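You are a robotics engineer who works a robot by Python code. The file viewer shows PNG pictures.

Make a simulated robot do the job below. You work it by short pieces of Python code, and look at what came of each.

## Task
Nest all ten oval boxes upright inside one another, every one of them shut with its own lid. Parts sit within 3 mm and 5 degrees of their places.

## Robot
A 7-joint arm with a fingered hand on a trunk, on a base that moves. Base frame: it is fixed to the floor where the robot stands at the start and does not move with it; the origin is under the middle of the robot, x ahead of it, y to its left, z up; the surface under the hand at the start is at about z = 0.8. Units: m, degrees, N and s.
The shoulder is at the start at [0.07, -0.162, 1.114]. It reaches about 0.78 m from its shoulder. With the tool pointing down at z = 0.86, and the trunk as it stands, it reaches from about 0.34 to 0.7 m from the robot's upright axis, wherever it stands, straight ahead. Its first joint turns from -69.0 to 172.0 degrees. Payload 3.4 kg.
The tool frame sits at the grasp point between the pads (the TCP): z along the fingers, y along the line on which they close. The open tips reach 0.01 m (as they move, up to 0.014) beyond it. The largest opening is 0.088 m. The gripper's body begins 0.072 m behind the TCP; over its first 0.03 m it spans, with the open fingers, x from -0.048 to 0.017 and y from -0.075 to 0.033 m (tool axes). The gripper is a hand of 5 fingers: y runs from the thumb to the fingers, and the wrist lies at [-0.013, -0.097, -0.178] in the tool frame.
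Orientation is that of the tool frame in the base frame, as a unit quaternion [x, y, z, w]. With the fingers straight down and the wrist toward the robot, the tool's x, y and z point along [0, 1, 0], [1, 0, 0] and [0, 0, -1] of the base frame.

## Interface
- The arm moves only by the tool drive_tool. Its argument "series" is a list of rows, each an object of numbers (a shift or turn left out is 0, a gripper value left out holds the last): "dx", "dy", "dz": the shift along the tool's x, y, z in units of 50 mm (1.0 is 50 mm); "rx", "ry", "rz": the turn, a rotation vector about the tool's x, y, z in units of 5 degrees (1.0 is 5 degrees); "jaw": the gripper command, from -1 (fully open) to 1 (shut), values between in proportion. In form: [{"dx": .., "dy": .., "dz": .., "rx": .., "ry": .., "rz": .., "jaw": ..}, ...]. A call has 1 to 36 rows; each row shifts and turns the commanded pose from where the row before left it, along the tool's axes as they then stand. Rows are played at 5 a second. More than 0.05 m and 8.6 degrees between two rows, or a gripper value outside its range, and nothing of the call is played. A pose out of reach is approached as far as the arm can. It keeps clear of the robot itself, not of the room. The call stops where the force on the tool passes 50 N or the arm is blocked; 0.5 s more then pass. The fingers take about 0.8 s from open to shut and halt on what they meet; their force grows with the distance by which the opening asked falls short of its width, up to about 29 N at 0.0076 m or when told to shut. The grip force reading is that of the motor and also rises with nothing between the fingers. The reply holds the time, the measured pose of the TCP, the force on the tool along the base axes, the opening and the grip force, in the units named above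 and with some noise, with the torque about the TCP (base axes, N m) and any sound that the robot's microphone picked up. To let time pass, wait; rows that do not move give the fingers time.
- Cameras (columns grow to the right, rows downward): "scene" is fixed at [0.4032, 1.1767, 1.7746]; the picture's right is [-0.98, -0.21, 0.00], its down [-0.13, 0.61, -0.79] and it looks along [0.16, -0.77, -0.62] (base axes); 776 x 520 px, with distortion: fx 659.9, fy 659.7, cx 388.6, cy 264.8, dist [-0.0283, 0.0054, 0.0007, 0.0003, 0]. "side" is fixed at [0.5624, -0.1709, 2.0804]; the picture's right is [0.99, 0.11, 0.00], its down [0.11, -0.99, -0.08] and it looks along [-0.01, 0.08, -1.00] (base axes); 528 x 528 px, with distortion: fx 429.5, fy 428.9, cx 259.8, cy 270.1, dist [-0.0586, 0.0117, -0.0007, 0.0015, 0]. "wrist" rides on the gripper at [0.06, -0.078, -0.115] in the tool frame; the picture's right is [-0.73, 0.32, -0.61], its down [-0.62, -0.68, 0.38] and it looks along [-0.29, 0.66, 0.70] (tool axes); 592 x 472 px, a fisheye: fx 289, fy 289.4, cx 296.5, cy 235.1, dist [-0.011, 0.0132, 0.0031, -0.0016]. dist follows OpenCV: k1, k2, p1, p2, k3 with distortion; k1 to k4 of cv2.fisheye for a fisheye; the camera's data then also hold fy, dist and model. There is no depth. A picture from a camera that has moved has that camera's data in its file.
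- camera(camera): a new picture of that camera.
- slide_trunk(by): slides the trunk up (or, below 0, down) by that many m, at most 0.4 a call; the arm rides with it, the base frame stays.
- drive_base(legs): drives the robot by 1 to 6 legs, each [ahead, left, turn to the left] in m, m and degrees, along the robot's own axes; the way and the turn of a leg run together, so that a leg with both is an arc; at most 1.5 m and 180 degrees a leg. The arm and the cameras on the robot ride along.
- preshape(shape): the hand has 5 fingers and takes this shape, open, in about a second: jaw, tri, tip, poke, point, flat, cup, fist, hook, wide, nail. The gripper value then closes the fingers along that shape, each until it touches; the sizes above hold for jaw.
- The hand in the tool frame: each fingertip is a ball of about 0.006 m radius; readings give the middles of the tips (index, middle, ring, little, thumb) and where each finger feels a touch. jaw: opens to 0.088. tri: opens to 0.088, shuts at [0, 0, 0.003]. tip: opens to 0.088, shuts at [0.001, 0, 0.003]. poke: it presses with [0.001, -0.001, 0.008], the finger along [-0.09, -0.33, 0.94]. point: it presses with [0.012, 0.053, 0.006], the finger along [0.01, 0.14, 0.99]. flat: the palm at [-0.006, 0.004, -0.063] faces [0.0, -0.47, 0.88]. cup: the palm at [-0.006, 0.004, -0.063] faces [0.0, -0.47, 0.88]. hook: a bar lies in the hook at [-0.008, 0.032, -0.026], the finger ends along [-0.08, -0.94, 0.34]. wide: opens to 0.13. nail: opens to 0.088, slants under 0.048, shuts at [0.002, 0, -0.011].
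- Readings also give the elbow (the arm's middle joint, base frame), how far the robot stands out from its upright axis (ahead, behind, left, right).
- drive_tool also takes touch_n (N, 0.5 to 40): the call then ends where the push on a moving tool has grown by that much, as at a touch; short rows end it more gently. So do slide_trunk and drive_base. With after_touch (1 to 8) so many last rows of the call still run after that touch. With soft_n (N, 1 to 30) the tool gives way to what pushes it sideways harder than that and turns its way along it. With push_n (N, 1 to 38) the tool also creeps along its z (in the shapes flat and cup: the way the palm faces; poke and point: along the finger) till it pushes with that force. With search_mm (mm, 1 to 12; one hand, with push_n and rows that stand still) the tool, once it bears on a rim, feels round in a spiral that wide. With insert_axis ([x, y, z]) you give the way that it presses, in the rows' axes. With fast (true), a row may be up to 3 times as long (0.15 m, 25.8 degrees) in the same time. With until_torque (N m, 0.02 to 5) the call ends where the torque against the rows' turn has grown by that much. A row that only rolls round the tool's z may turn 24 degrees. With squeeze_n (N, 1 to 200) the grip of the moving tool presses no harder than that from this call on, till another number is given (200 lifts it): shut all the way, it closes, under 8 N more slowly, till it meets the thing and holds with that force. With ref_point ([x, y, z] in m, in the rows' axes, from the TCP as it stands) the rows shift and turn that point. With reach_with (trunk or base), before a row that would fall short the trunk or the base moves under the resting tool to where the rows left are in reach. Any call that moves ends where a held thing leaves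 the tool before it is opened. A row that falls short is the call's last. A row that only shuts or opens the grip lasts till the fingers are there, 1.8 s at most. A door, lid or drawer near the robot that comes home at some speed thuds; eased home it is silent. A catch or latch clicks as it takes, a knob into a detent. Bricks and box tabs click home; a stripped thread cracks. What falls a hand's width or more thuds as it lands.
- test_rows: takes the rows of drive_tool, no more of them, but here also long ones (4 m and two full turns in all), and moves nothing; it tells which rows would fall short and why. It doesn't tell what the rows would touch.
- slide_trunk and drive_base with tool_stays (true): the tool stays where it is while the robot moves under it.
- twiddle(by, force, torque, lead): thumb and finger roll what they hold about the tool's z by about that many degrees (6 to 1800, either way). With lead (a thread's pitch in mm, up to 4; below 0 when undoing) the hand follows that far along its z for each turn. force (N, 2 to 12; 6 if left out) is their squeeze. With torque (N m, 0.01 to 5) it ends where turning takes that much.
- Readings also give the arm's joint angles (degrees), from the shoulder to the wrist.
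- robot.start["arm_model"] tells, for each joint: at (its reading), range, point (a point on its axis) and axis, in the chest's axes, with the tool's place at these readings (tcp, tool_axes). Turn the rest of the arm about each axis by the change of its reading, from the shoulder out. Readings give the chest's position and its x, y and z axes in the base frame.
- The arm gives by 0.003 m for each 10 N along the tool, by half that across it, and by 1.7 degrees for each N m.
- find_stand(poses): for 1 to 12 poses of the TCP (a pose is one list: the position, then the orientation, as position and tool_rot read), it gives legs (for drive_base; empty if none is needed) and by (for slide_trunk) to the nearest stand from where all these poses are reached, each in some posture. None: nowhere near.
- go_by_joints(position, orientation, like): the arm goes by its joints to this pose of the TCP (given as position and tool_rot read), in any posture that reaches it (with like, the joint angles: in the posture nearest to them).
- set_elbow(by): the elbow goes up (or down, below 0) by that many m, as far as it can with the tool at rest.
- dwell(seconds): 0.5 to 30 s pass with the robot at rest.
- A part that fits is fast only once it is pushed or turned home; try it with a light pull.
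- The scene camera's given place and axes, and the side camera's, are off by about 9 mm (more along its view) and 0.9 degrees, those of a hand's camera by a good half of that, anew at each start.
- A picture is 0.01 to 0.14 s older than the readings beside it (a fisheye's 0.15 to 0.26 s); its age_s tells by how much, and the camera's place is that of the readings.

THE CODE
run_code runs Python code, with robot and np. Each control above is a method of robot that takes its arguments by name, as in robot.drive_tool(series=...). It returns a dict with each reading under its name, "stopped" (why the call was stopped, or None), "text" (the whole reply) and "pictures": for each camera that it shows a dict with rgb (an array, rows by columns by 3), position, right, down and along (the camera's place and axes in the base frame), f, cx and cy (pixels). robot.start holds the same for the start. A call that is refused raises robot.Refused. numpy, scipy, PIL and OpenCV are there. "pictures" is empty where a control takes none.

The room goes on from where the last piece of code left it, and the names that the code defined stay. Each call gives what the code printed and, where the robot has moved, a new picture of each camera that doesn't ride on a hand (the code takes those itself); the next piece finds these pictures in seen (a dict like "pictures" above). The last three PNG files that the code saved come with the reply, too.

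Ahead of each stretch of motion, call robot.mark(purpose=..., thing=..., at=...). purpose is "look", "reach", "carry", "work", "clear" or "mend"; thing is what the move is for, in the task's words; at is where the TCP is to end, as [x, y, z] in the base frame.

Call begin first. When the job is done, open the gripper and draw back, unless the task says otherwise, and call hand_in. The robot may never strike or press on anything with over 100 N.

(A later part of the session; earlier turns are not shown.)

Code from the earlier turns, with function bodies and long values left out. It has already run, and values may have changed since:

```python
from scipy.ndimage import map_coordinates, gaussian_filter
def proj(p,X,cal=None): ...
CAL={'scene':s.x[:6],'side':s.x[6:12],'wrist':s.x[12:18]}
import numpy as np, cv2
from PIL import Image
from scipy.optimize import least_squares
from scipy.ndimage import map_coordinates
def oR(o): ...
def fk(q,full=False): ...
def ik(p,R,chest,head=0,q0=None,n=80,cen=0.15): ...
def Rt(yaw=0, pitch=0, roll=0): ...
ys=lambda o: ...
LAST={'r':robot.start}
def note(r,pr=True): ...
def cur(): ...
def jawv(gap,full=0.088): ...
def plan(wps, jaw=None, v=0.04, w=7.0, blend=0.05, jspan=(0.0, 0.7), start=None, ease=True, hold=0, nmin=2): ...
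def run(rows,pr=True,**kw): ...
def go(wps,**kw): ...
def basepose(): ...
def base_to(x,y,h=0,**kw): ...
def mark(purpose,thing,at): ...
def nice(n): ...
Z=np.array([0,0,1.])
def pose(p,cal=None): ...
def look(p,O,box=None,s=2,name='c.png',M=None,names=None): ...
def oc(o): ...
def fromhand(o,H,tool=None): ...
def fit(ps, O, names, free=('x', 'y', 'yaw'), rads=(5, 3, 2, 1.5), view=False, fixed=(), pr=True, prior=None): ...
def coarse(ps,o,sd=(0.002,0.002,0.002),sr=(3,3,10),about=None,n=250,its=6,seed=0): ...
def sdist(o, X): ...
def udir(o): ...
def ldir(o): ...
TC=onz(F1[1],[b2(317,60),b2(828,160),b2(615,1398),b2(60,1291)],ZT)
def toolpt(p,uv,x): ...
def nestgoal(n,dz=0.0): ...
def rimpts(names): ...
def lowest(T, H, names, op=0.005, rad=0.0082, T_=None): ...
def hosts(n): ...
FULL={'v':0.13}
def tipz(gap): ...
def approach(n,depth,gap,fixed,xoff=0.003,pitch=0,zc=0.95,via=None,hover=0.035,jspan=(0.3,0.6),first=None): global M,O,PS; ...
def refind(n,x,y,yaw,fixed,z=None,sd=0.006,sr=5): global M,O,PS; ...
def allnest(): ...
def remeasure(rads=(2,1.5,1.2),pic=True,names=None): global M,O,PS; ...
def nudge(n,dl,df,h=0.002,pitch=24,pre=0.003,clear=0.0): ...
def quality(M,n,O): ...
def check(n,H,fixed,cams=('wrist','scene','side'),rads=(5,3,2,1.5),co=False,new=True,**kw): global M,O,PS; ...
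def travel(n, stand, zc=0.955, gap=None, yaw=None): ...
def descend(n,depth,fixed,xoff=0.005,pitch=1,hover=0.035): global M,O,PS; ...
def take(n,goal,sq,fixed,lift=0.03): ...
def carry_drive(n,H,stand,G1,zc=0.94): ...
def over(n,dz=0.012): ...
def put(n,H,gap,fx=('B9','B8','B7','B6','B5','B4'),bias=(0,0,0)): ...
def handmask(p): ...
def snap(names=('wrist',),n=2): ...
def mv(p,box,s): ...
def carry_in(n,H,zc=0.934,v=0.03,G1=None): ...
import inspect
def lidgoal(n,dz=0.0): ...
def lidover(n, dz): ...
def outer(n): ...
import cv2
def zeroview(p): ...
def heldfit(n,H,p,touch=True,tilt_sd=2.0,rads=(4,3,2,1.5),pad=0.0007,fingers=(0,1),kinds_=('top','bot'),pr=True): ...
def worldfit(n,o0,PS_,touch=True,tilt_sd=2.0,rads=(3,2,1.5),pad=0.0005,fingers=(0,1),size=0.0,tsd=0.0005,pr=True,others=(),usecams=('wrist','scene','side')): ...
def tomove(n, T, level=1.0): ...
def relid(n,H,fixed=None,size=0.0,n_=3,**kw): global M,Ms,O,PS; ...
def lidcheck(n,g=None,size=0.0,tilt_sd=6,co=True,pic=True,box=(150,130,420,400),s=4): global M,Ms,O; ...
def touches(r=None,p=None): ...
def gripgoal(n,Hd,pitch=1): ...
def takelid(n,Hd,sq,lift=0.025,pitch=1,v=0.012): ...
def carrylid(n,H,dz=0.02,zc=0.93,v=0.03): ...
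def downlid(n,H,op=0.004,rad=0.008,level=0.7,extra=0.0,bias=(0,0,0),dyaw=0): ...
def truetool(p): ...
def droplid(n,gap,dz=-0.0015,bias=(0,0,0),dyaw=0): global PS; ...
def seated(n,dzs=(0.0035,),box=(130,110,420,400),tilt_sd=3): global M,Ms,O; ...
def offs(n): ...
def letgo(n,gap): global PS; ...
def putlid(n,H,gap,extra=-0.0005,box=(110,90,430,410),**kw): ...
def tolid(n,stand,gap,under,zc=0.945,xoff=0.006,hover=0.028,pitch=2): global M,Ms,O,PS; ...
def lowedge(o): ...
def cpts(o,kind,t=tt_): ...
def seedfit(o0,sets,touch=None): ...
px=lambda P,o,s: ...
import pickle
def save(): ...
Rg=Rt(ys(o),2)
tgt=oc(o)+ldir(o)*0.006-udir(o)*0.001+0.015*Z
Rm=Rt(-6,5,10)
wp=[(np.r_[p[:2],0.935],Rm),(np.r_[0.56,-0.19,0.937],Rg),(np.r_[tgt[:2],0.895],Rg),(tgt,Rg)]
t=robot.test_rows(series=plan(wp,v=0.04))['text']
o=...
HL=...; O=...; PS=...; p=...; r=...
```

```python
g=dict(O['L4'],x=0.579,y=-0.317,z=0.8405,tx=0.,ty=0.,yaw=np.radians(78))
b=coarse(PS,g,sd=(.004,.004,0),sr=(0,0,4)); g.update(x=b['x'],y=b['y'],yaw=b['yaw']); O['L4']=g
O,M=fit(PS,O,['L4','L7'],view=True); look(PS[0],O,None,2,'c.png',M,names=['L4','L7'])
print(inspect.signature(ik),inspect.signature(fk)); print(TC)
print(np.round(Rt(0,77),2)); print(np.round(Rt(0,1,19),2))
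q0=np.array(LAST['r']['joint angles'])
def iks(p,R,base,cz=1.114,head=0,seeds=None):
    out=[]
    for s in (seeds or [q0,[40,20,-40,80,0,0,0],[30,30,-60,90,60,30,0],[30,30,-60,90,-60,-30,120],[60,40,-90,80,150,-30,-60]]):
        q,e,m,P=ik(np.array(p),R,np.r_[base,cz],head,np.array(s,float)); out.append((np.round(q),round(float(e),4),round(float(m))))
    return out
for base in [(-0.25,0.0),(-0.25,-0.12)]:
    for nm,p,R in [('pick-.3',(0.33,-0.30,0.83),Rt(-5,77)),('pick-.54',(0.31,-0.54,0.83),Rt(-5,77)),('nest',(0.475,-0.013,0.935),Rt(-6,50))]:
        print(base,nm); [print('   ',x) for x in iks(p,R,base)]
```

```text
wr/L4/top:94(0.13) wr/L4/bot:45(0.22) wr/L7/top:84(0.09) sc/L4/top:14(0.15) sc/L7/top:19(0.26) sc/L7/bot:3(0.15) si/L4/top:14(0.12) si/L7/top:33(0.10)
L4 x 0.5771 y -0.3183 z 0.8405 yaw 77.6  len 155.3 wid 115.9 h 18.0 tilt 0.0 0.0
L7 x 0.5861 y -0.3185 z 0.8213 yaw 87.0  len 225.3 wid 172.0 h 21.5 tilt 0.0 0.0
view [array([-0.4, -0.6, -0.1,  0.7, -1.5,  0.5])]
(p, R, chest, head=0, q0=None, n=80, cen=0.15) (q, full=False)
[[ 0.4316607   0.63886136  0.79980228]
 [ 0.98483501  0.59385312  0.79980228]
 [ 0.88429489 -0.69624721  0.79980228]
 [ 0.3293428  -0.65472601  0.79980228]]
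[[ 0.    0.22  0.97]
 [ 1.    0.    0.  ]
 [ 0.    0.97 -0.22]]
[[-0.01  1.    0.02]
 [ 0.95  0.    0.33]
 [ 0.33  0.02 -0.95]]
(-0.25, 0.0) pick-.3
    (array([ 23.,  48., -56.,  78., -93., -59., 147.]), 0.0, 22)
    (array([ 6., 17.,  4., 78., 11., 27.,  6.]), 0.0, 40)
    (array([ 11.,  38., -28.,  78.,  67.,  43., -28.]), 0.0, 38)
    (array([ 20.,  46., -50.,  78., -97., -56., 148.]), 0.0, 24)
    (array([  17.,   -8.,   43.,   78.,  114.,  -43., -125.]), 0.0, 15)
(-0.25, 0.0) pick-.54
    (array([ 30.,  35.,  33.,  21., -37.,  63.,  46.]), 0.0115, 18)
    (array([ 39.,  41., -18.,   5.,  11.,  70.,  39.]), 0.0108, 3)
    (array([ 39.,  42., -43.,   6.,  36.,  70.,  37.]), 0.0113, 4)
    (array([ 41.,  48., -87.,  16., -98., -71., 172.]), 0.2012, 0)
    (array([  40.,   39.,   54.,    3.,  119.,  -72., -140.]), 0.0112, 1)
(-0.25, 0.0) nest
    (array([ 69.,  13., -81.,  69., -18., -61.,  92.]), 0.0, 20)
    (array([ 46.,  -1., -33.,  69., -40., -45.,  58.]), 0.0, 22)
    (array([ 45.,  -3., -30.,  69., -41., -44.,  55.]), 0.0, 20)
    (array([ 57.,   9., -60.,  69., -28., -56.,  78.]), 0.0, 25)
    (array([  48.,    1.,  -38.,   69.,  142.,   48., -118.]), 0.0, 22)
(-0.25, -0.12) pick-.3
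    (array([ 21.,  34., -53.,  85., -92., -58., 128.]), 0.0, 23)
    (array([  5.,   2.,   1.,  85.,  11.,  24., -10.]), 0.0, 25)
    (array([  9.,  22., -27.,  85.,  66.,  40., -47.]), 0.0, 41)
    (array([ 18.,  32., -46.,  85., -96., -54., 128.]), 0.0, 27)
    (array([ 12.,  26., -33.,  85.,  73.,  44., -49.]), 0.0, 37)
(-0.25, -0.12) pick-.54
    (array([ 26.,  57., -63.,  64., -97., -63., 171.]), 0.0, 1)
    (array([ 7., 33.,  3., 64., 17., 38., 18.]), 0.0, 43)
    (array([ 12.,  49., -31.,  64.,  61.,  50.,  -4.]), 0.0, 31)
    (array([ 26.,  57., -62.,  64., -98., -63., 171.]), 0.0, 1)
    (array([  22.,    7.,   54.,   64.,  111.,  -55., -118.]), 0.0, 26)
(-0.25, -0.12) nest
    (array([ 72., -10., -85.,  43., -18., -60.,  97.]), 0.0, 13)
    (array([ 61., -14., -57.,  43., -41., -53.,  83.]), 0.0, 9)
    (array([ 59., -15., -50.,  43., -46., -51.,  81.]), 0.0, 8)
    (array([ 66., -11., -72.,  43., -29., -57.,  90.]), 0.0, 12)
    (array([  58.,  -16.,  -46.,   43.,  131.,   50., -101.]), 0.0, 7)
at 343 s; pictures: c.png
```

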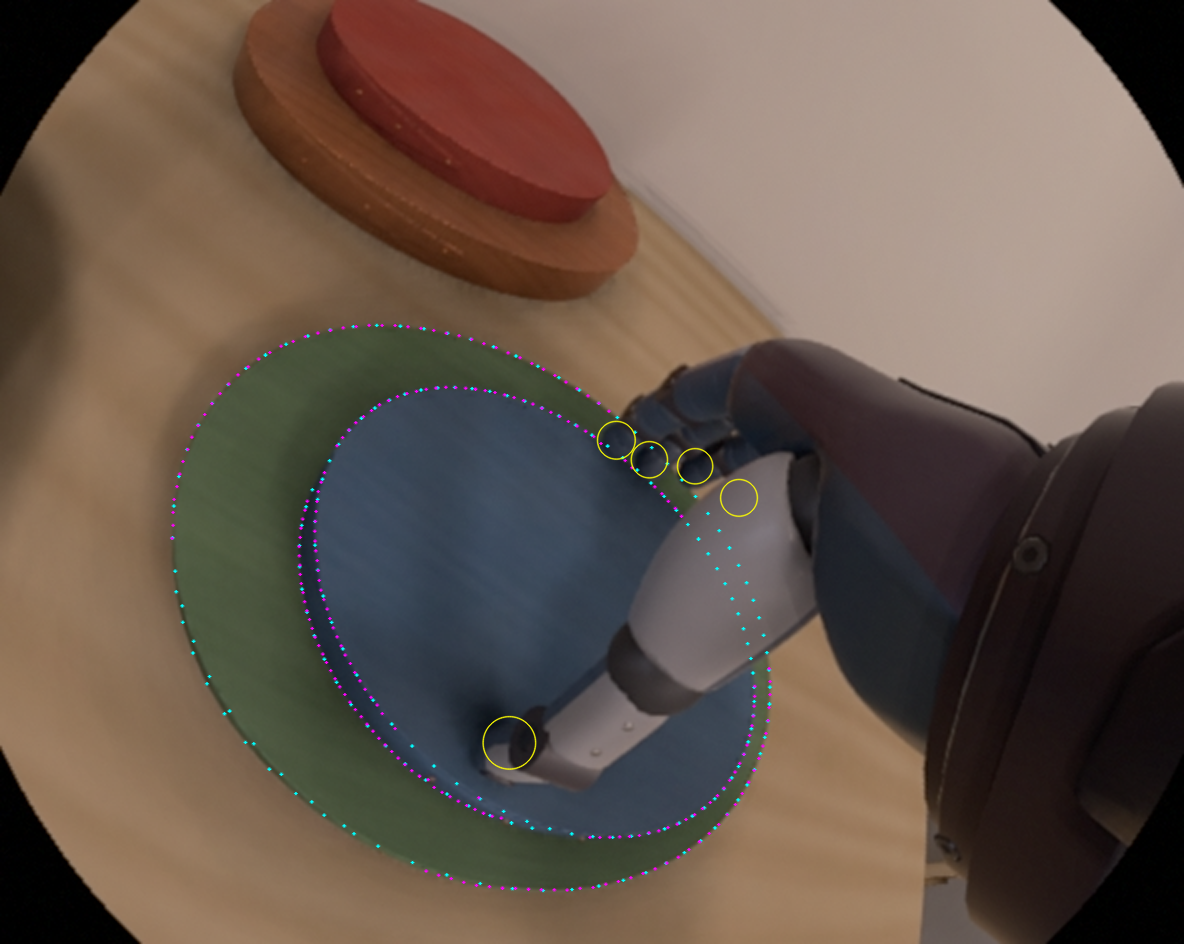

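```python
p,R=cur(); bp,_=basepose(); stand=np.array([0.11,0.06])
Rp=Rt(-3,-16); start=np.array([0.686,-0.3105,0.8258])
pre=np.r_[start[:2]+bp-stand,0.868]
wp=[(p+0.014*Z,R),(pre,Rp)]
t=robot.test_rows(series=plan(wp+[(np.r_[pre[:2],0.8258],Rp),(np.r_[pre[0]-0.205,pre[1],0.8258],Rp)],v=0.04))['text']; print(t[:400])
if t.startswith('every row'):
    mark('mend',nice('L4'),start)
    r=run([{'jaw':jawv(0.100,FULL['v']),'dz':-0.2}],squeeze_n=8)
    p,R=cur()
    r=go([(pre,Rp)],jaw=jawv(0.060,FULL['v']),jspan=(0.4,0.6),v=0.02,w=5)
    base_to(*stand)
    r=go([(start+0.028*Z,Rp)],v=0.012,hold=2); print(r['fingertips'])
    PS=snap(('wrist','scene','side'),2)
    O,M=fit(PS,O,['L4','L7'],view=True,fixed=['L5','L8']); look(PS[0],O,None,2,'c.png',M,names=['L4','L7','L8'])
    tp,tR=truetool(PS[0]); print(tp-cur()[0]); print(np.round(tp+np.array(r['fingertips'])@tR.T,4))
```

```text
every row is in reach
fingertips at the last pose, as now bent (base frame): [[0.394, -0.267, 0.805], [0.396, -0.281, 0.804], [0.403, -0.295, 0.808], [0.396, -0.308, 0.822], [0.3, -0.267, 0.835]]
t 344.1 pos [0.5874, -0.3123, 0.8528] yaw -12.5 pitch 1.3 roll -0.3 F [-0.1, 0.0, 1.5] T [0.02, 0.0, 0.0] gap 0.0995 ff 0.1 
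   q [93.0, 58.0, -114.9, 67.9, 78.2, -35.5, 34.3] chest [-0.0198, 0.1015, 1.1168] ["joints allow a turn about the tool's z of: [90.0, -10.0]"]
t 345.8 pos [0.5519, -0.2679, 0.8678] yaw -3.1 pitch -15.9 roll -0.1 F [0.1, 0.8, -0.8] T [-0.02, 0.0, 0.0] gap 0.0573 ff 0.0 
   q [95.8, 54.3, -111.8, 66.3, 94.0, -55.5, 15.8] chest [-0.0197, 0.1015, 1.1169] ["joints allow a turn about the tool's z of: [80.0, -40.0]"]
t 347.5 pos [0.6842, -0.3103, 0.868] yaw -3.3 pitch -16.1 roll -0.1 F [-0.4, -0.7, 0.3] T [-0.01, -0.02, 0.0] gap 0.06 ff 0.1 
   q [95.7, 54.2, -111.8, 66.2, 94.0, -55.4, 15.9] chest [0.1133, 0.0595, 1.1166] 
t 348.5 pos [0.6868, -0.3115, 0.8539] yaw -3.3 pitch -15.9 roll -0.1 F [-0.2, 0.0, 0.2] T [0.05, 0.0, 0.01] gap 0.06 ff 0.0 
   q [93.6, 53.4, -111.5, 64.7, 94.1, -53.8, 15.4] chest [0.1128, 0.0596, 1.1166] ['mean force: [0.48, -0.08, 0.01]', "joints allow a turn about the tool's z of: [80.0, -40.0]"]
[[0.005, 0.0356, 0.0021], [-0.0091, 0.0363, 0.0026], [-0.0234, 0.0372, 0.0], [-0.0352, 0.0378, -0.0115], [-0.0005, -0.0366, 0.0028]]
wr/L4/top:65(0.12) wr/L4/bot:21(0.36) wr/L7/top:69(0.17) sc/L4/top:22(0.17) sc/L7/top:24(0.10) si/L4/top:18(0.14) si/L7/top:28(0.28)
L4 x 0.5758 y -0.3184 z 0.8405 yaw 78.0  len 155.3 wid 115.9 h 18.0 tilt 0.0 0.0
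L7 x 0.5850 y -0.3188 z 0.8213 yaw 87.7  len 225.3 wid 172.0 h 21.5 tilt 0.0 0.0
view [array([ 0.5, -0.5, -1.4, -0.6, -1.1, -2.7])]
[-0.00020879  0.00179316  0.00065943]
[[ 0.7204 -0.3066  0.8427]
 [ 0.7202 -0.3207  0.8421]
 [ 0.721  -0.3351  0.8443]
 [ 0.7241 -0.347   0.8553]
 [ 0.6507 -0.3082  0.862 ]]
at 349 s; pictures: scene, side, c.png
```

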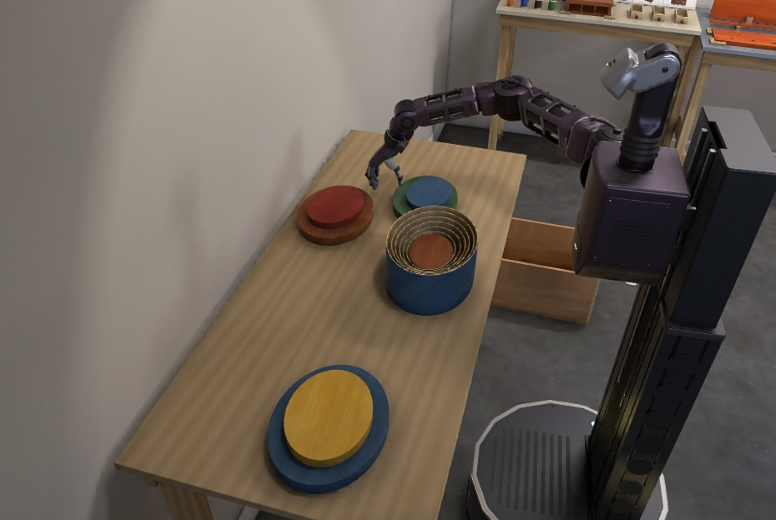

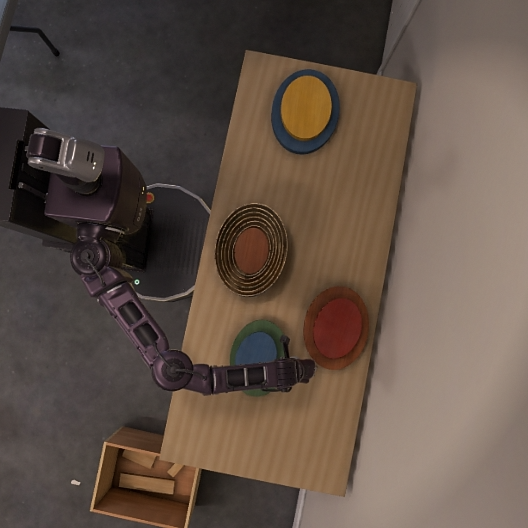

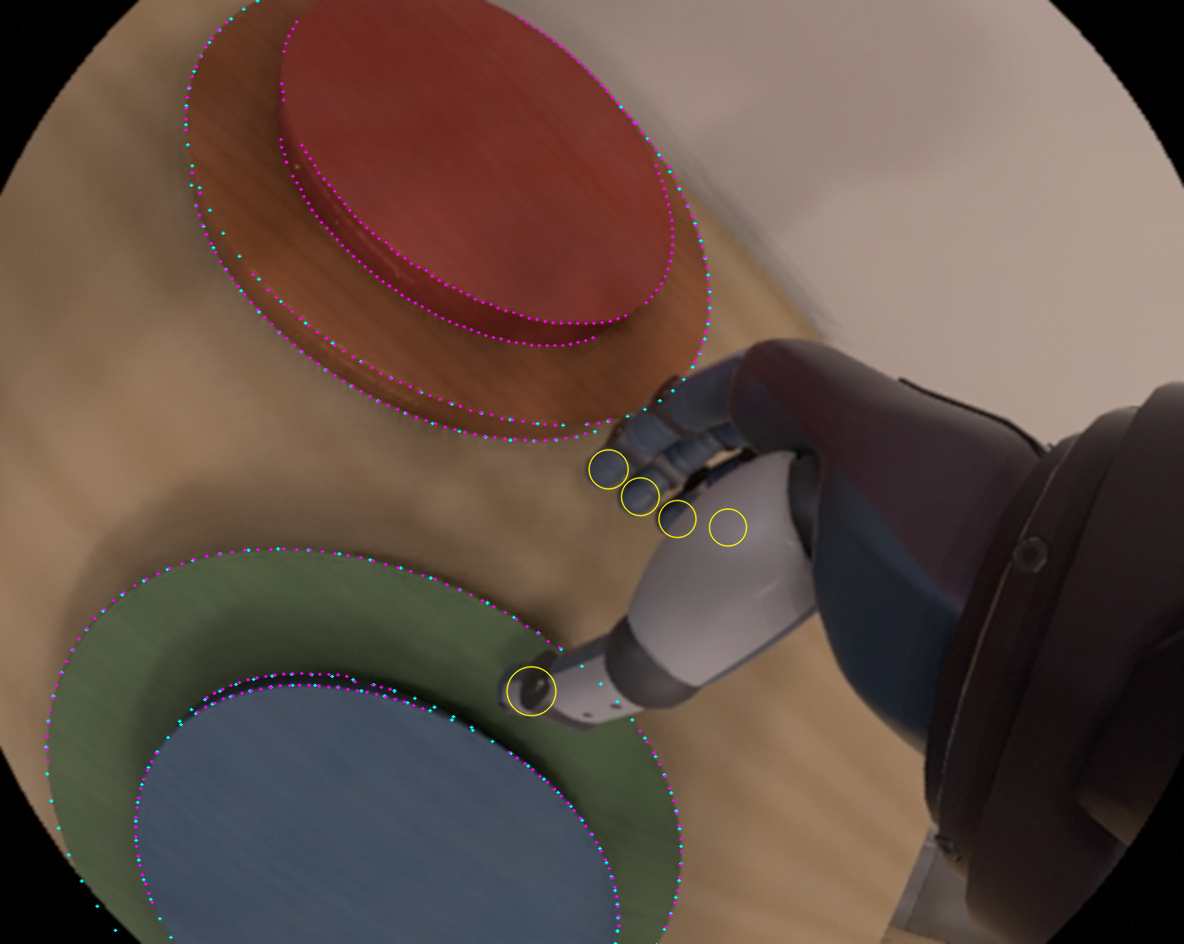

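```python
p,R=cur(); a=p+[-0.002,0.001,-0.0285]; b=a+[-0.13,0,0]
mark('work',nice('L4'),a+[-0.2,0,0])
r=go([(a,Rp),(b,Rp)],v=[0.014,0.014],blend=0.004,hold=2)
PS=snap(('wrist','scene','side'),2)
tp,tR=truetool(PS[0]); X=tp+np.array(r['fingertips'])@tR.T; print(np.round(X,4))
def onflat(n,x,y,yaw=None,sd=0.005,sr=5):
    g=dict(O[n],x=x,y=y,tx=0.,ty=0.); 
    if yaw is not None: g['yaw']=np.radians(yaw)
    b=coarse(PS,g,sd=(sd,sd,0),sr=(0,0,sr)); g.update(x=b['x'],y=b['y'],yaw=b['yaw']); O[n]=g
O['L7'].update(x=X[1,0]-0.005-0.086); O['L4'].update(x=X[4,0]-0.008-0.058)
onflat('L4',O['L4']['x'],O['L4']['y'],81); onflat('L7',O['L7']['x'],O['L7']['y'])
O,M=fit(PS,O,['L4','L7'],view=True,fixed=['L5','L8']); look(PS[0],O,None,2,'c.png',M,names=['L4','L7','L8']); look(PS[2],O,(180,290,340,430),6,'b.png',M,names=['L4','L7']);
```

```text
t 351.7 pos [0.5536, -0.3101, 0.824] yaw -2.8 pitch -15.9 roll -0.2 F [0.7, -0.7, -0.1] T [-0.02, 0.01, -0.02] gap 0.0599 ff 0.1 
   q [94.0, 77.4, -114.2, 102.0, 73.9, -51.9, 33.9] chest [0.1103, 0.0592, 1.1199] ['mean force: [0.31, 0.28, -0.28]', "joints allow a turn about the tool's z of: [80.0, -80.0]"]
[[ 0.5885 -0.3071  0.8114]
 [ 0.5884 -0.3212  0.8108]
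 [ 0.5893 -0.3356  0.8131]
 [ 0.5924 -0.3475  0.8241]
 [ 0.5187 -0.3092  0.8306]]
wr/L4/top:59(0.17) wr/L4/bot:25(0.24) wr/L7/top:76(0.08) sc/L4/top:32(0.10) sc/L4/bot:5(0.08) sc/L7/top:15(0.09) sc/L7/bot:5(0.22) si/L4/top:17(0.18) si/L7/top:24(0.11)
L4 x 0.4534 y -0.3245 z 0.8405 yaw 82.6  len 155.3 wid 115.9 h 18.0 tilt 0.0 0.0
L7 x 0.4959 y -0.3199 z 0.8213 yaw 86.8  len 225.3 wid 172.0 h 21.5 tilt 0.0 0.0
view [array([-0.2, -0. , -2.4,  2.3, -1. , -2. ])]
at 352 s; pictures: scene, side, c.png, b.png
```

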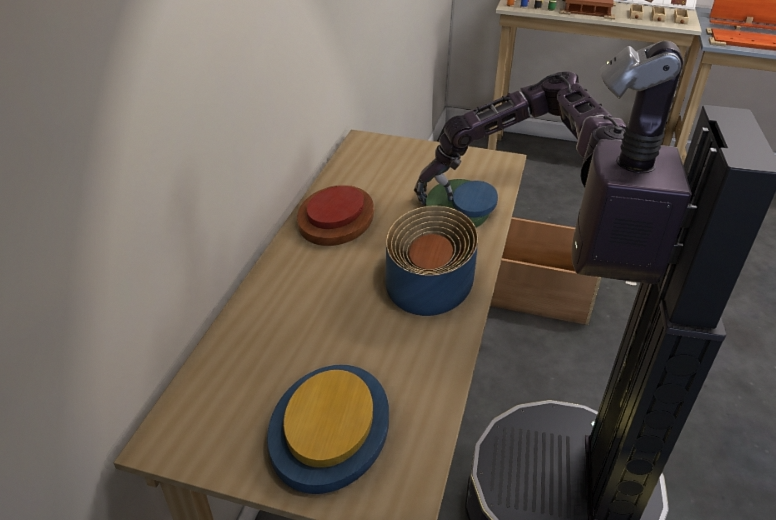

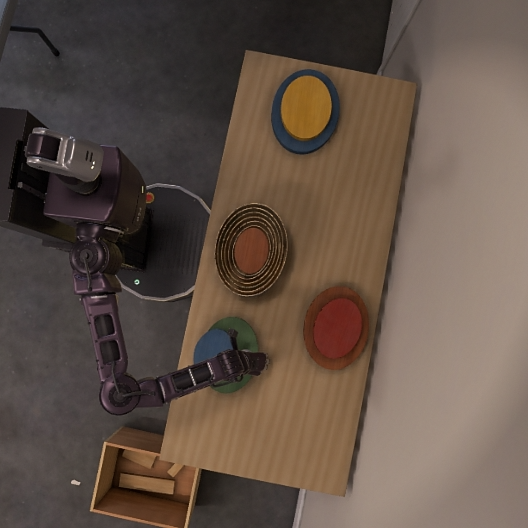

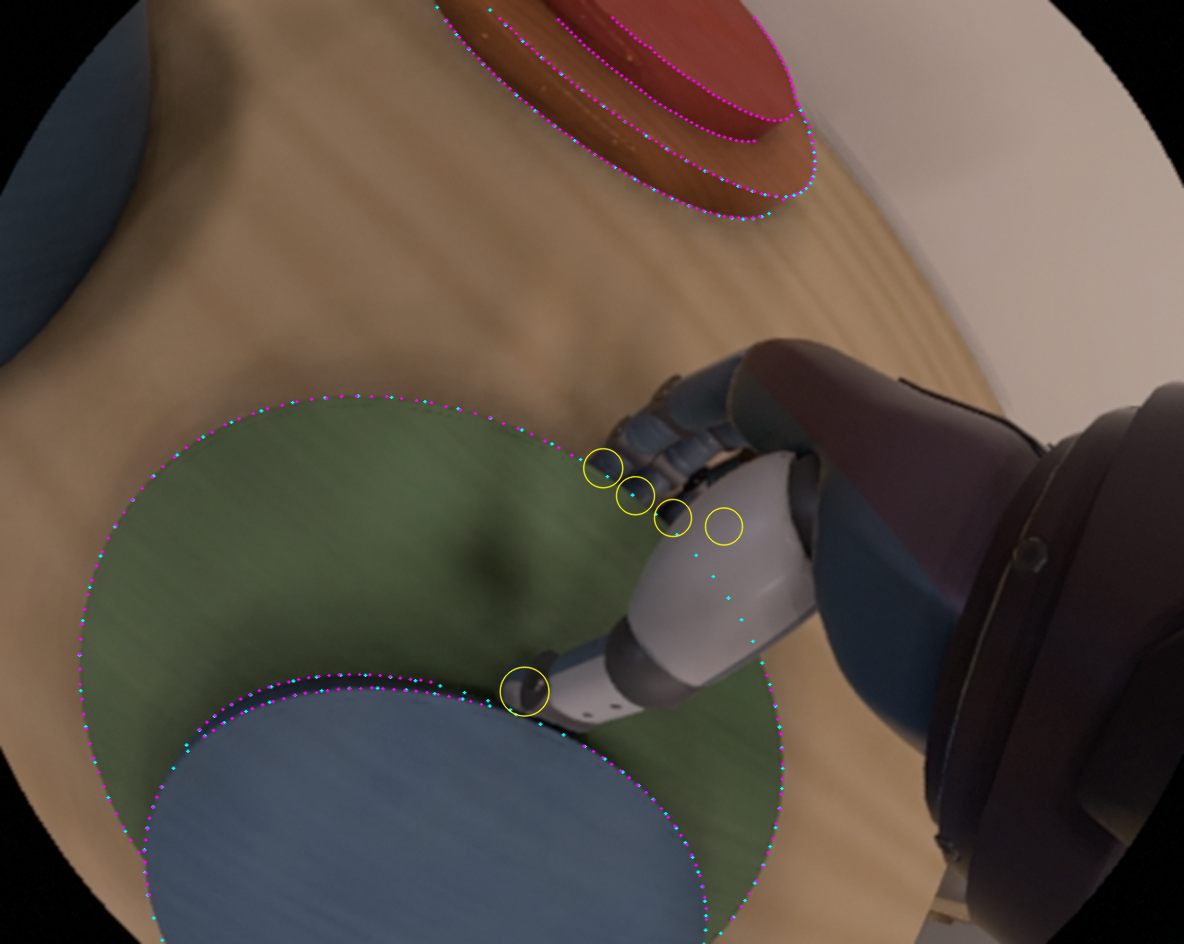

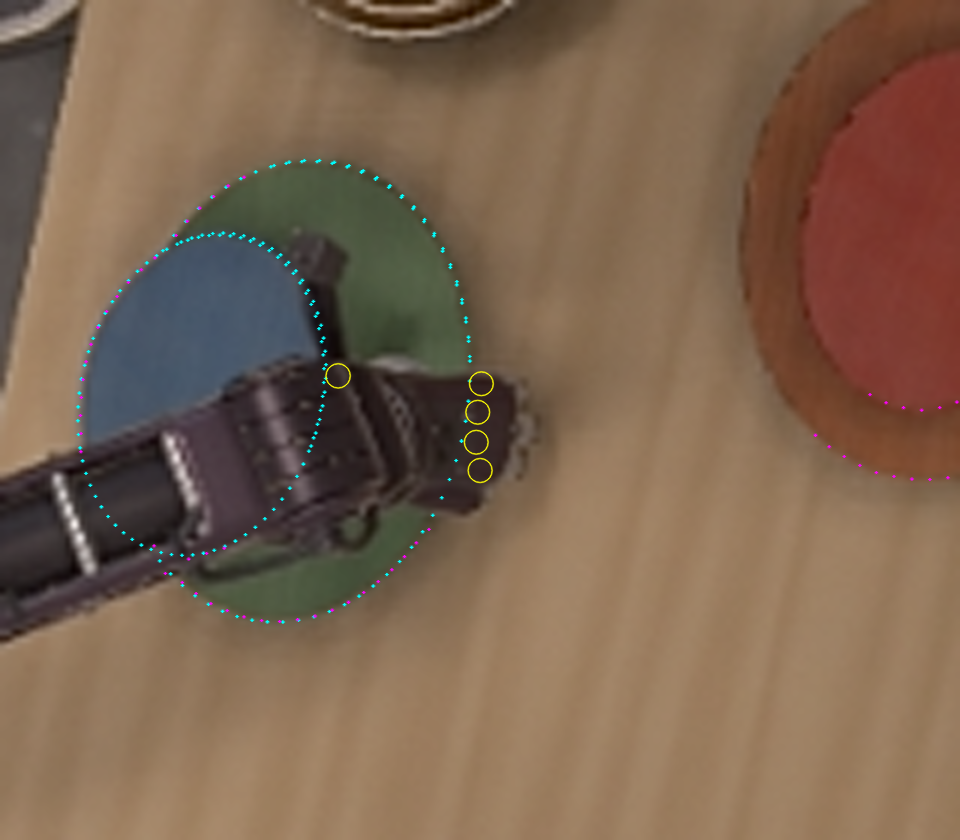

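```python
p,R=cur(); b=p+[-0.0715,0,0.0015]
r=go([(b,Rp)],v=0.014)
mark('reach',nice('L4'),[0.3235,-0.317,0.8315])
r=go([(b+[0.005,0,0.004],Rp),(b+[0.006,0,0.055],Rp)],v=[0.008,0.022],blend=0.003)
base_to(-0.20,-0.02)
PS=snap(('scene','side'),3)
O['L4']['x']-=0.0715; O['L7']['x']-=0.0715
O,M=fit(PS,O,['L4','L7']); look(PS[1],O,(100,270,300,450),5,'b.png',M,names=['L4','L7'])
def pinchpose(n,delta=7,u=0.0,dz=0.001,xoff=0.0):
    # thumb tip under the band's outer corner, finger tips on top just inside the edge
    o=O[n]; Rg=Rt(ys(o),90-delta); ud=udir(o); r_=0.005
    th=oc(o)-ud*(o['b']-u)-(o['h']+r_)*Z+ldir(o)*xoff; half=(o['h']+2*r_)/2/np.cos(np.radians(delta))
    return th-Rg@np.array([0,-half,0.003])+dz*Z,Rg
pg,Rg=pinchpose('L4'); print(pg,udir(O['L4']))
p,R=cur(); pre=pg-udir(O['L4'])*0.03
rows=plan([(pre,Rg)],v=0.03,w=8); print(len(rows)); print(robot.test_rows(series=rows)['text'])
```

```text
t 354.3 pos [0.4838, -0.3102, 0.8255] yaw -2.5 pitch -16.0 roll 0.2 F [-0.5, -0.4, 0.3] T [0.0, -0.02, -0.02] gap 0.0598 ff 0.1 
   q [92.8, 90.2, -113.1, 116.3, 68.0, -54.2, 36.3] chest [0.1099, 0.0592, 1.1199] ["joints allow a turn about the tool's z of: [40.0, -90.0]"]
t 355.8 pos [0.4876, -0.3111, 0.8815] yaw -3.2 pitch -15.7 roll -0.0 F [-0.7, -0.1, -0.7] T [0.0, 0.01, -0.03] gap 0.0605 ff 0.0 
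   q [97.8, 92.1, -105.1, 118.7, 74.6, -65.6, 33.1] chest [0.1108, 0.0597, 1.1154] ["joints allow a turn about the tool's z of: [30.0, -80.0]"]
t 358.0 pos [0.1804, -0.3888, 0.881] yaw -3.1 pitch -15.9 roll -0.0 F [0.1, 0.5, -0.3] T [0.01, -0.03, 0.02] gap 0.0605 ff 0.0 
   q [97.7, 92.1, -105.1, 118.7, 74.5, -65.6, 33.2] chest [-0.1962, -0.0204, 1.1156] 
sc/L4/top:35(0.10) sc/L4/bot:4(0.44) sc/L7/top:27(0.18) sc/L7/bot:13(0.12) si/L4/top:29(0.08) si/L7/top:28(0.07)
L4 x 0.3827 y -0.3264 z 0.8405 yaw 84.6  len 155.3 wid 115.9 h 18.0 tilt 0.0 0.0
L7 x 0.4254 y -0.3207 z 0.8213 yaw 86.4  len 225.3 wid 172.0 h 21.5 tilt 0.0 0.0
[ 0.32374312 -0.32083081  0.83286561] [ 0.995572   -0.09400213  0.        ]
14
every row is in reach
fingertips at the last pose, as now bent (base frame): [[0.301, -0.315, 0.868], [0.3, -0.329, 0.868], [0.295, -0.342, 0.869], [0.283, -0.354, 0.872], [0.292, -0.319, 0.796]]
at 358 s; pictures: scene, side, b.png
```

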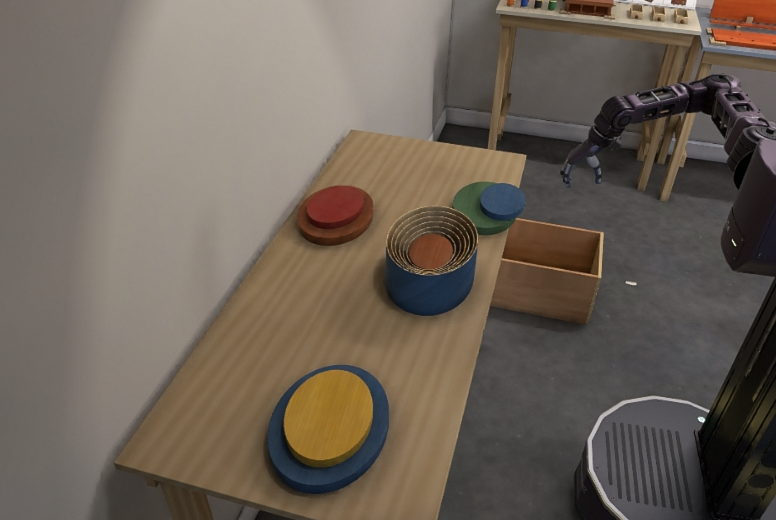

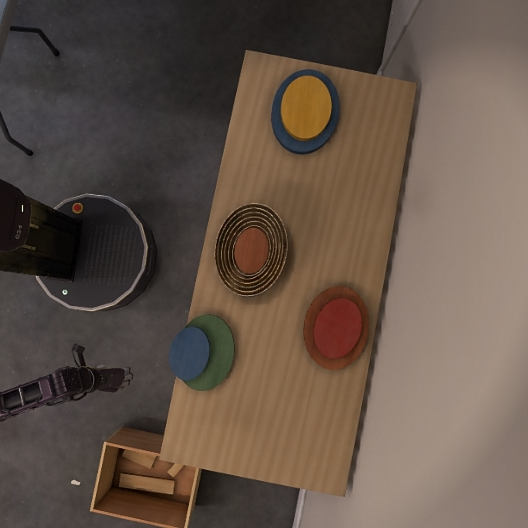

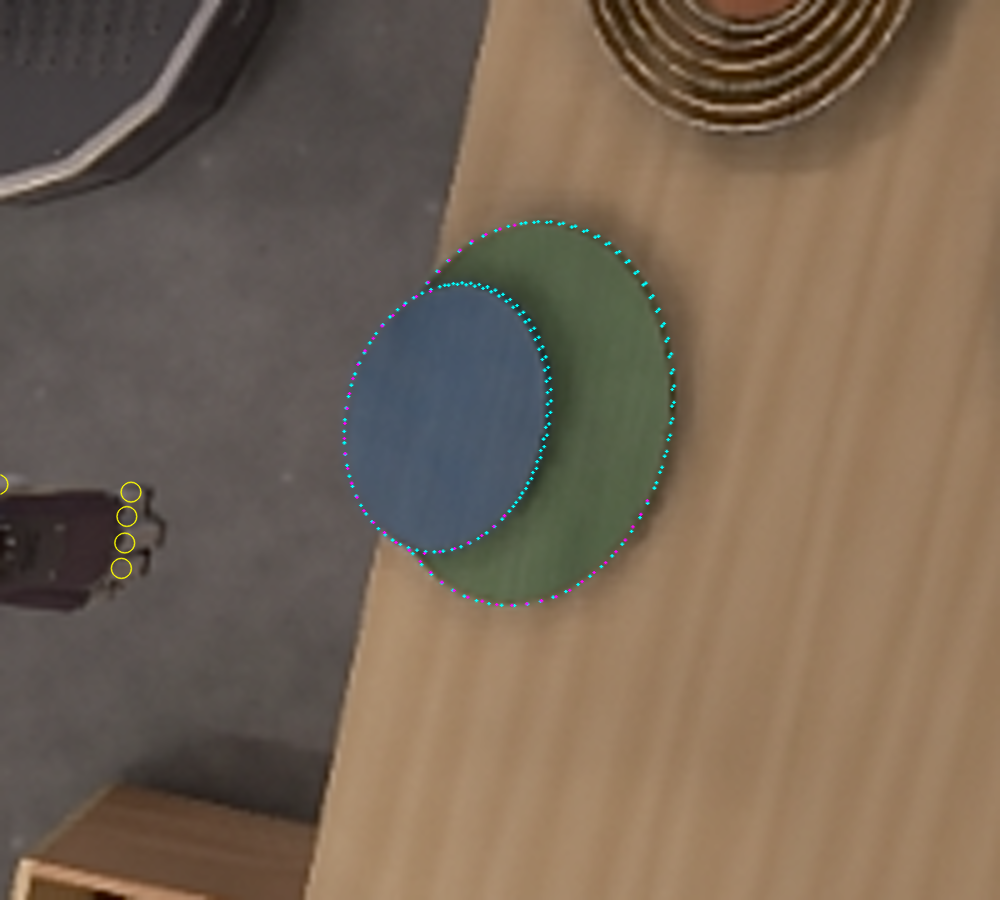

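```python
mark('reach',nice('L4'),pg)
r=robot.preshape(shape='tri'); note(r); FULL['v']=0.088; print(r['fingertips'])
r=go([(pre,Rg)],jaw=jawv(0.036),jspan=(0.1,0.7),v=0.03,w=8,hold=2,squeeze_n=12); print(r['fingertips'],r['elbow'])
PS=snap(('wrist','scene','side'),3)
look(PS[0],O,None,2,'c.png',None,names=['L4','L7']); look(PS[1],O,(460,140,640,290),6,'b.png',None,names=['L4','L7']);
```

```text
t 358.9 pos [0.1786, -0.3897, 0.8809] yaw -3.1 pitch -15.8 roll 0.1 F [-0.6, -0.2, 0.5] T [-0.01, 0.01, 0.01] gap 0.0817 ff 0.0 
   q [97.7, 92.1, -105.1, 118.7, 74.6, -65.6, 33.1] chest [-0.1987, -0.0215, 1.1157] 
[[0.0069, 0.0495, 0.0025], [-0.0078, 0.0497, 0.0043], [-0.0206, -0.0061, -0.042], [-0.0305, -0.0079, -0.0458], [0.0003, -0.0507, 0.0005]]
t 362.5 pos [0.2944, -0.3175, 0.8326] yaw -5.5 pitch 83.2 roll 0.3 F [0.3, 0.3, 0.5] T [0.0, 0.0, 0.01] gap 0.0366 ff 0.0 
   q [19.1, 56.2, -69.0, 89.3, -92.5, -81.0, 145.2] chest [-0.1987, -0.0211, 1.1156] ['mean force: [0.21, 0.3, -0.01]', "joints allow a turn about the tool's z of: [170.0, -110.0]"]
[[0.0068, 0.0235, 0.0032], [-0.0075, 0.0237, 0.0031], [-0.0208, -0.005, -0.0455], [-0.0315, -0.0073, -0.0524], [-0.0003, -0.0245, 0.0023]] [-0.0564, -0.4223, 0.9347]
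at 363 s; pictures: scene, side, c.png, b.png
```

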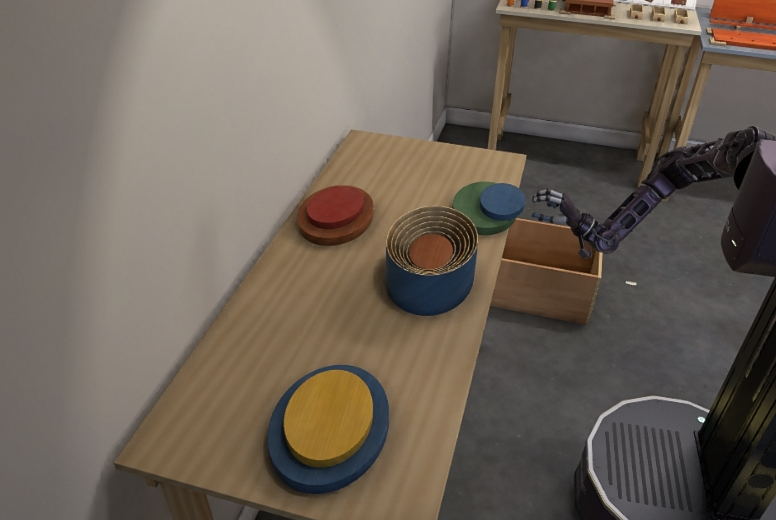

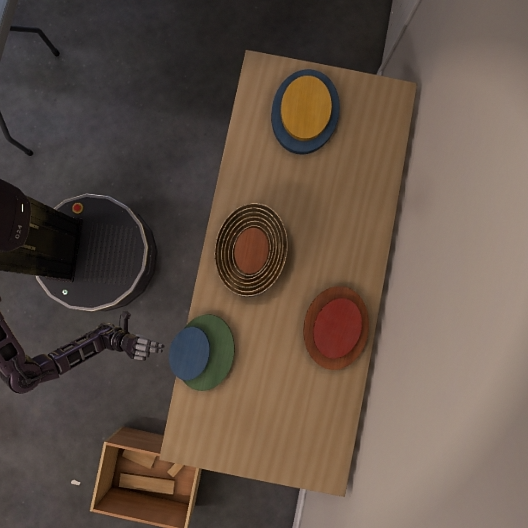

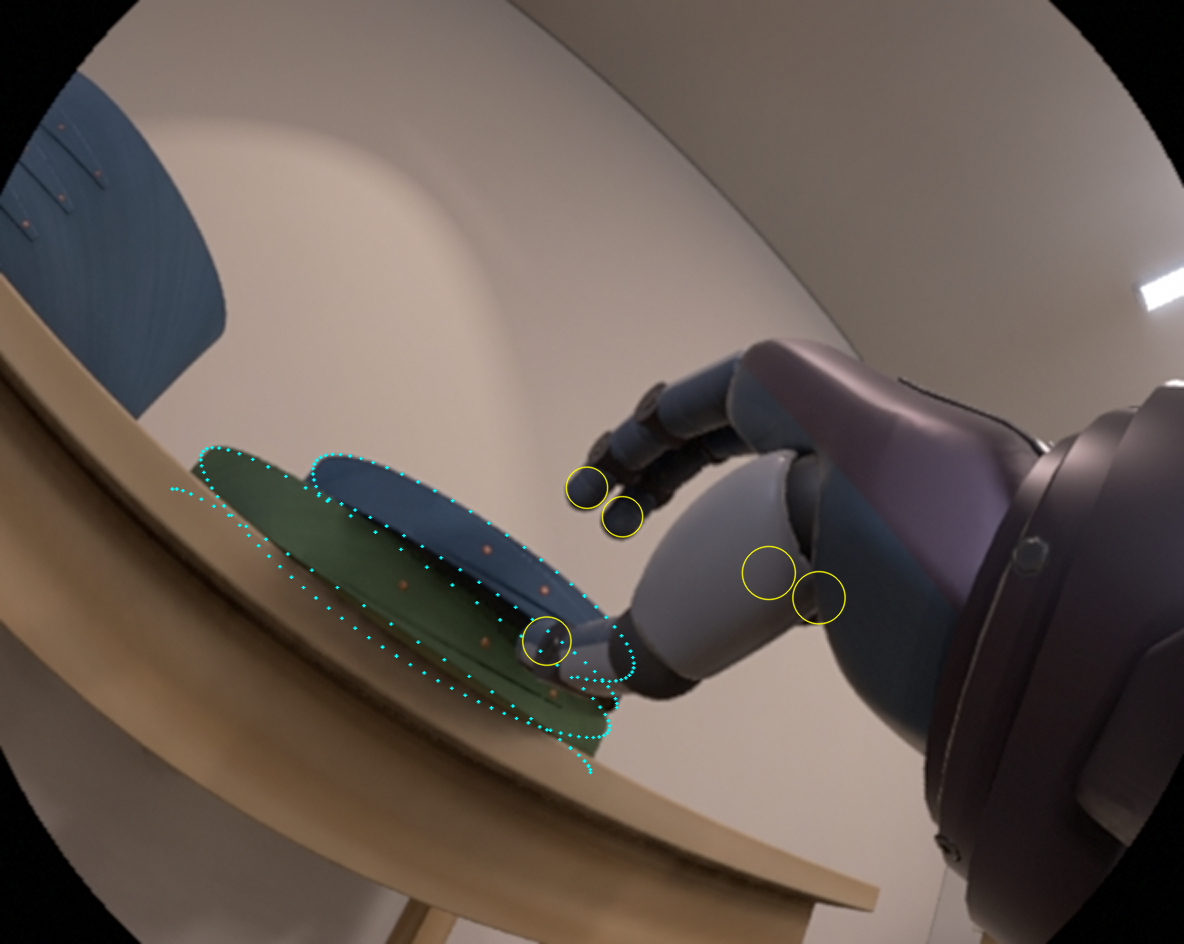

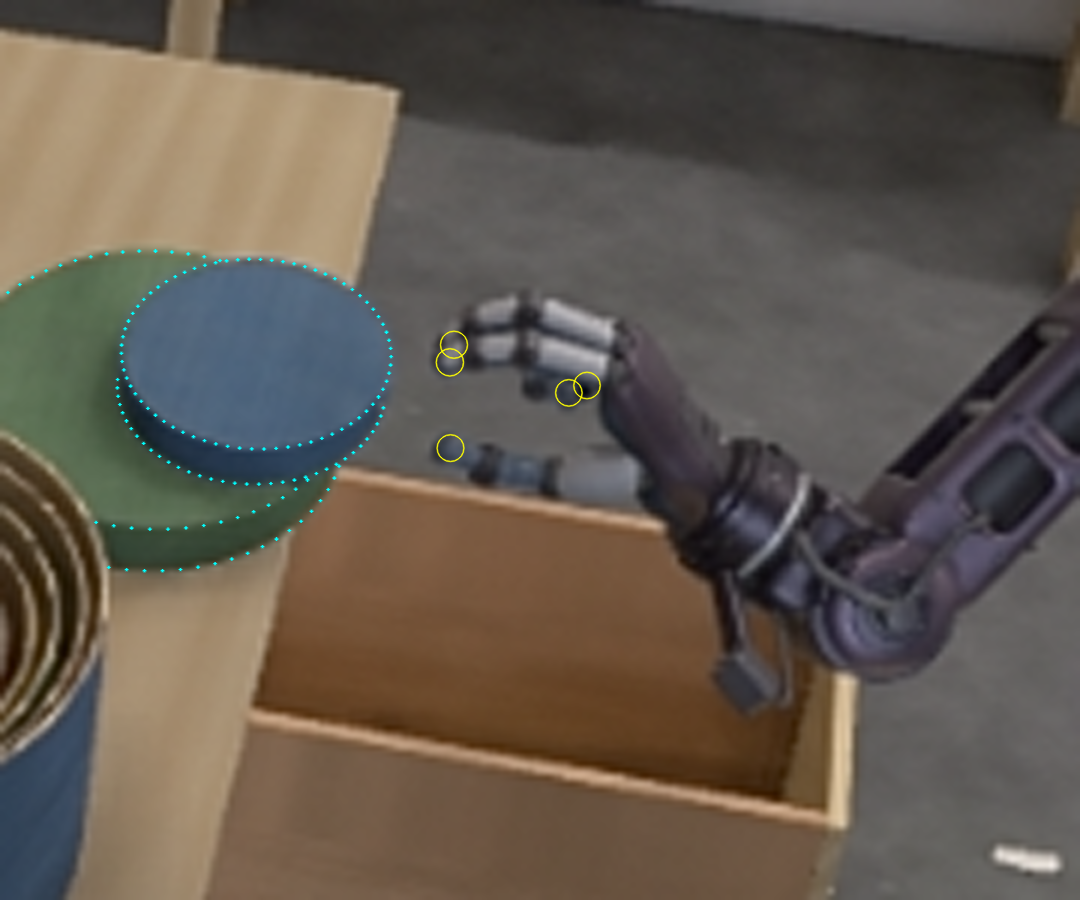

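```python
def normals(o,t):
    Rm=oR(o); nl=np.c_[np.cos(t)/o['a'],np.sin(t)/o['b'],0*t]; nl/=np.linalg.norm(nl,axis=1)[:,None]; return nl@Rm.T
def ring(o,t,dz=0.0,dr=0.0):
    X=cpts(o,'top',t); return X+normals(o,t)*dr+dz*oR(o)[:,2]
def edgepts(p,o,dz,sel,rad,dr=0.0,step=3.0,minc=0.035,usemask=True):
    t0=np.linspace(0,2*np.pi,721); uv=proj(p,ring(o,t0,dz,dr)); s=np.r_[0,np.cumsum(np.linalg.norm(np.diff(uv,axis=0),axis=1))]
    t=np.interp(np.arange(0,s[-1],step),s,t0); X=ring(o,t,dz,dr); uv=proj(p,X); T=proj(p,ring(o,t+1e-3,dz,dr))-uv; T/=np.linalg.norm(T,axis=1)[:,None]; N=np.c_[T[:,1],-T[:,0]]
    c=pose(p)[0]; V=c-X; V/=np.linalg.norm(V,axis=1)[:,None]; face=(normals(o,t)*V).sum(1)
    ok=sel(t,face,X); H_,W_=p['rgb'].shape[:2]; ok&=(uv[:,0]>8)&(uv[:,0]<W_-8)&(uv[:,1]>8)&(uv[:,1]<H_-8)
    if '_L' not in p: p['_L']=np.stack([gaussian_filter(np.log(p['rgb'][...,k]+6.0),0.6) for k in range(3)],-1)
    off=np.arange(-rad-1,rad+1.01,0.25); out=[]
    for i in np.where(ok)[0]:
        Q=uv[i]+off[:,None,None]*N[i]+np.array([-1.5,0,1.5])[None,:,None]*T[i]
        if usemask and p.get('mask') is not None and p['name']=='wrist' and p['mask'][np.clip(Q[...,1].round().astype(int),0,H_-1),np.clip(Q[...,0].round().astype(int),0,W_-1)].any(): continue
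        pr=np.stack([map_coordinates(p['_L'][...,k],[Q[...,1],Q[...,0]],order=1).mean(1) for k in range(3)],-1)
        pr=np.exp(pr/1.0); g=np.linalg.norm(pr[4:]-pr[:-4],axis=1)/pr.mean(); j=g.argmax()
        if g[j]<minc or j<2 or j>len(g)-3: continue
        w=np.maximum(g-0.6*g[j],0)*(np.abs(np.arange(len(g))-j)<=5); d=(w*off[2:-2]).sum()/w.sum()
        out.append((t[i],*(uv[i]+d*N[i]),*N[i]))
    return np.array(out).reshape(-1,5)
def eres(p,o,dz,dr,D): return ((proj(p,ring(o,D[:,0],dz,dr))-D[:,1:3])*D[:,3:5]).sum(1)
near=lambda t,f,X:f>0.2
def viewfit(p,specs,rads=(4,3,2,1.5),sd=(0.002,0.004)):
    # specs: (object, dz, dr, selector); fits the wrist view's shift
    d=np.array(p.get('d',np.zeros(6)),float)
    def withd(d): q={k:v for k,v in p.items() if k!='_R'}; q['d']=d; return q
    for rad in rads:
        q=withd(d); Ds=[edgepts(q,o,dz,sel,rad,dr) for o,dz,dr,sel in specs]
        f=lambda d:np.concatenate([eres(withd(d),s[0],s[1],s[2],D)/0.4 for s,D in zip(specs,Ds) if len(D)]+[d[:3]/sd[0],d[3:]/sd[1]])
        d=least_squares(f,d,loss='soft_l1',x_scale=[.001]*3+[.003]*3).x
    p.pop('_R',None); p['d']=d; print('view',np.round(d*1000,1),[(len(D),round(float(np.median(np.abs(eres(p,s[0],s[1],s[2],D)))),2)) for s,D in zip(specs,Ds) if len(D)]); return Ds
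def pic(p,curves,box=None,s=3,name='c.png',pts=(),g=1.3,tipsT=None):
    H_,W_=p['rgb'].shape[:2]; box=box or (0,0,W_,H_)
    im=np.array(Image.fromarray((p['rgb'][box[1]:box[3],box[0]:box[2]]*g).clip(0,255).astype('uint8')).resize(((box[2]-box[0])*s,(box[3]-box[1])*s),Image.LANCZOS))
    tr=lambda uv:((uv+0.5-np.array(box[:2]))*s).round().astype(int)
    for X in curves:
        for u in tr(proj(p,X)): cv2.circle(im,(int(u[0]),int(u[1])),1,(0,255,255),-1)
    for D in pts:
        for u in tr(D[:,1:3]): cv2.circle(im,(int(u[0]),int(u[1])),1,(255,0,255),-1)
    if tipsT is not None:
        c=pose(p)[0]
        for X in tipsT:
            u=tr(proj(p,X[None]))[0]; cv2.circle(im,(int(u[0]),int(u[1])),int(0.006*p['f']/np.linalg.norm(X-c)*s),(255,255,0),1)
    Image.fromarray(im).save(name)
t90=np.linspace(0,2*np.pi,90)
def wtips(p=None): tp,tR=truetool(p or PS[0]); return tp+np.array(LAST['r']['fingertips'])@tR.T
O,M=fit(PS[1:],O,['L4','L7'])
L4,L7,B9=O['L4'],O['L7'],O['B9']
un=lambda t,f,X:(f>0.2)&(sdist(L4,X)[0]>0.004)
specs=[(L4,0,0,near),(L7,-L7['h'],0,lambda t,f,X:(f>0.2)&(X[:,0]<0.355)),(L7,0,0,un),(B9,0,0,near)]
Ds=viewfit(PS[0],specs)
pic(PS[0],[ring(L4,t90),ring(L4,t90,-L4['h']),ring(L7,t90),ring(L7,t90,-L7['h'])],(80,200,340,400),4,pts=Ds,tipsT=wtips()[[0,1,4]],g=1.8)
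print(truetool(PS[0])[0]-cur()[0])
X=wtips(); pic(PS[1],[ring(L4,t90)],(490,170,570,240),12,'b.png',tipsT=X[[0,1,4]]); pic(PS[2],[ring(L4,t90)],(130,320,200,380),14,'a.png',tipsT=X[[0,1,4]],g=1.6)
```

```text
sc/L4/top:36(0.09) sc/L4/bot:4(0.44) sc/L7/top:28(0.18) sc/L7/bot:13(0.12) si/L4/top:29(0.11) si/L7/top:28(0.11)
L4 x 0.3827 y -0.3264 z 0.8405 yaw 84.5  len 155.3 wid 115.9 h 18.0 tilt 0.0 0.0
L7 x 0.4253 y -0.3207 z 0.8213 yaw 86.3  len 225.3 wid 172.0 h 21.5 tilt 0.0 0.0
view [-0.  -0.2 -1.5 -0.9 -0.8 -2.7] [(41, 0.06), (57, 0.13), (17, 1.17), (53, 0.03)]
[-7.57882769e-06 -1.85796799e-04 -1.35706837e-03]
at 363 s; pictures: c.png, b.png, a.png
```

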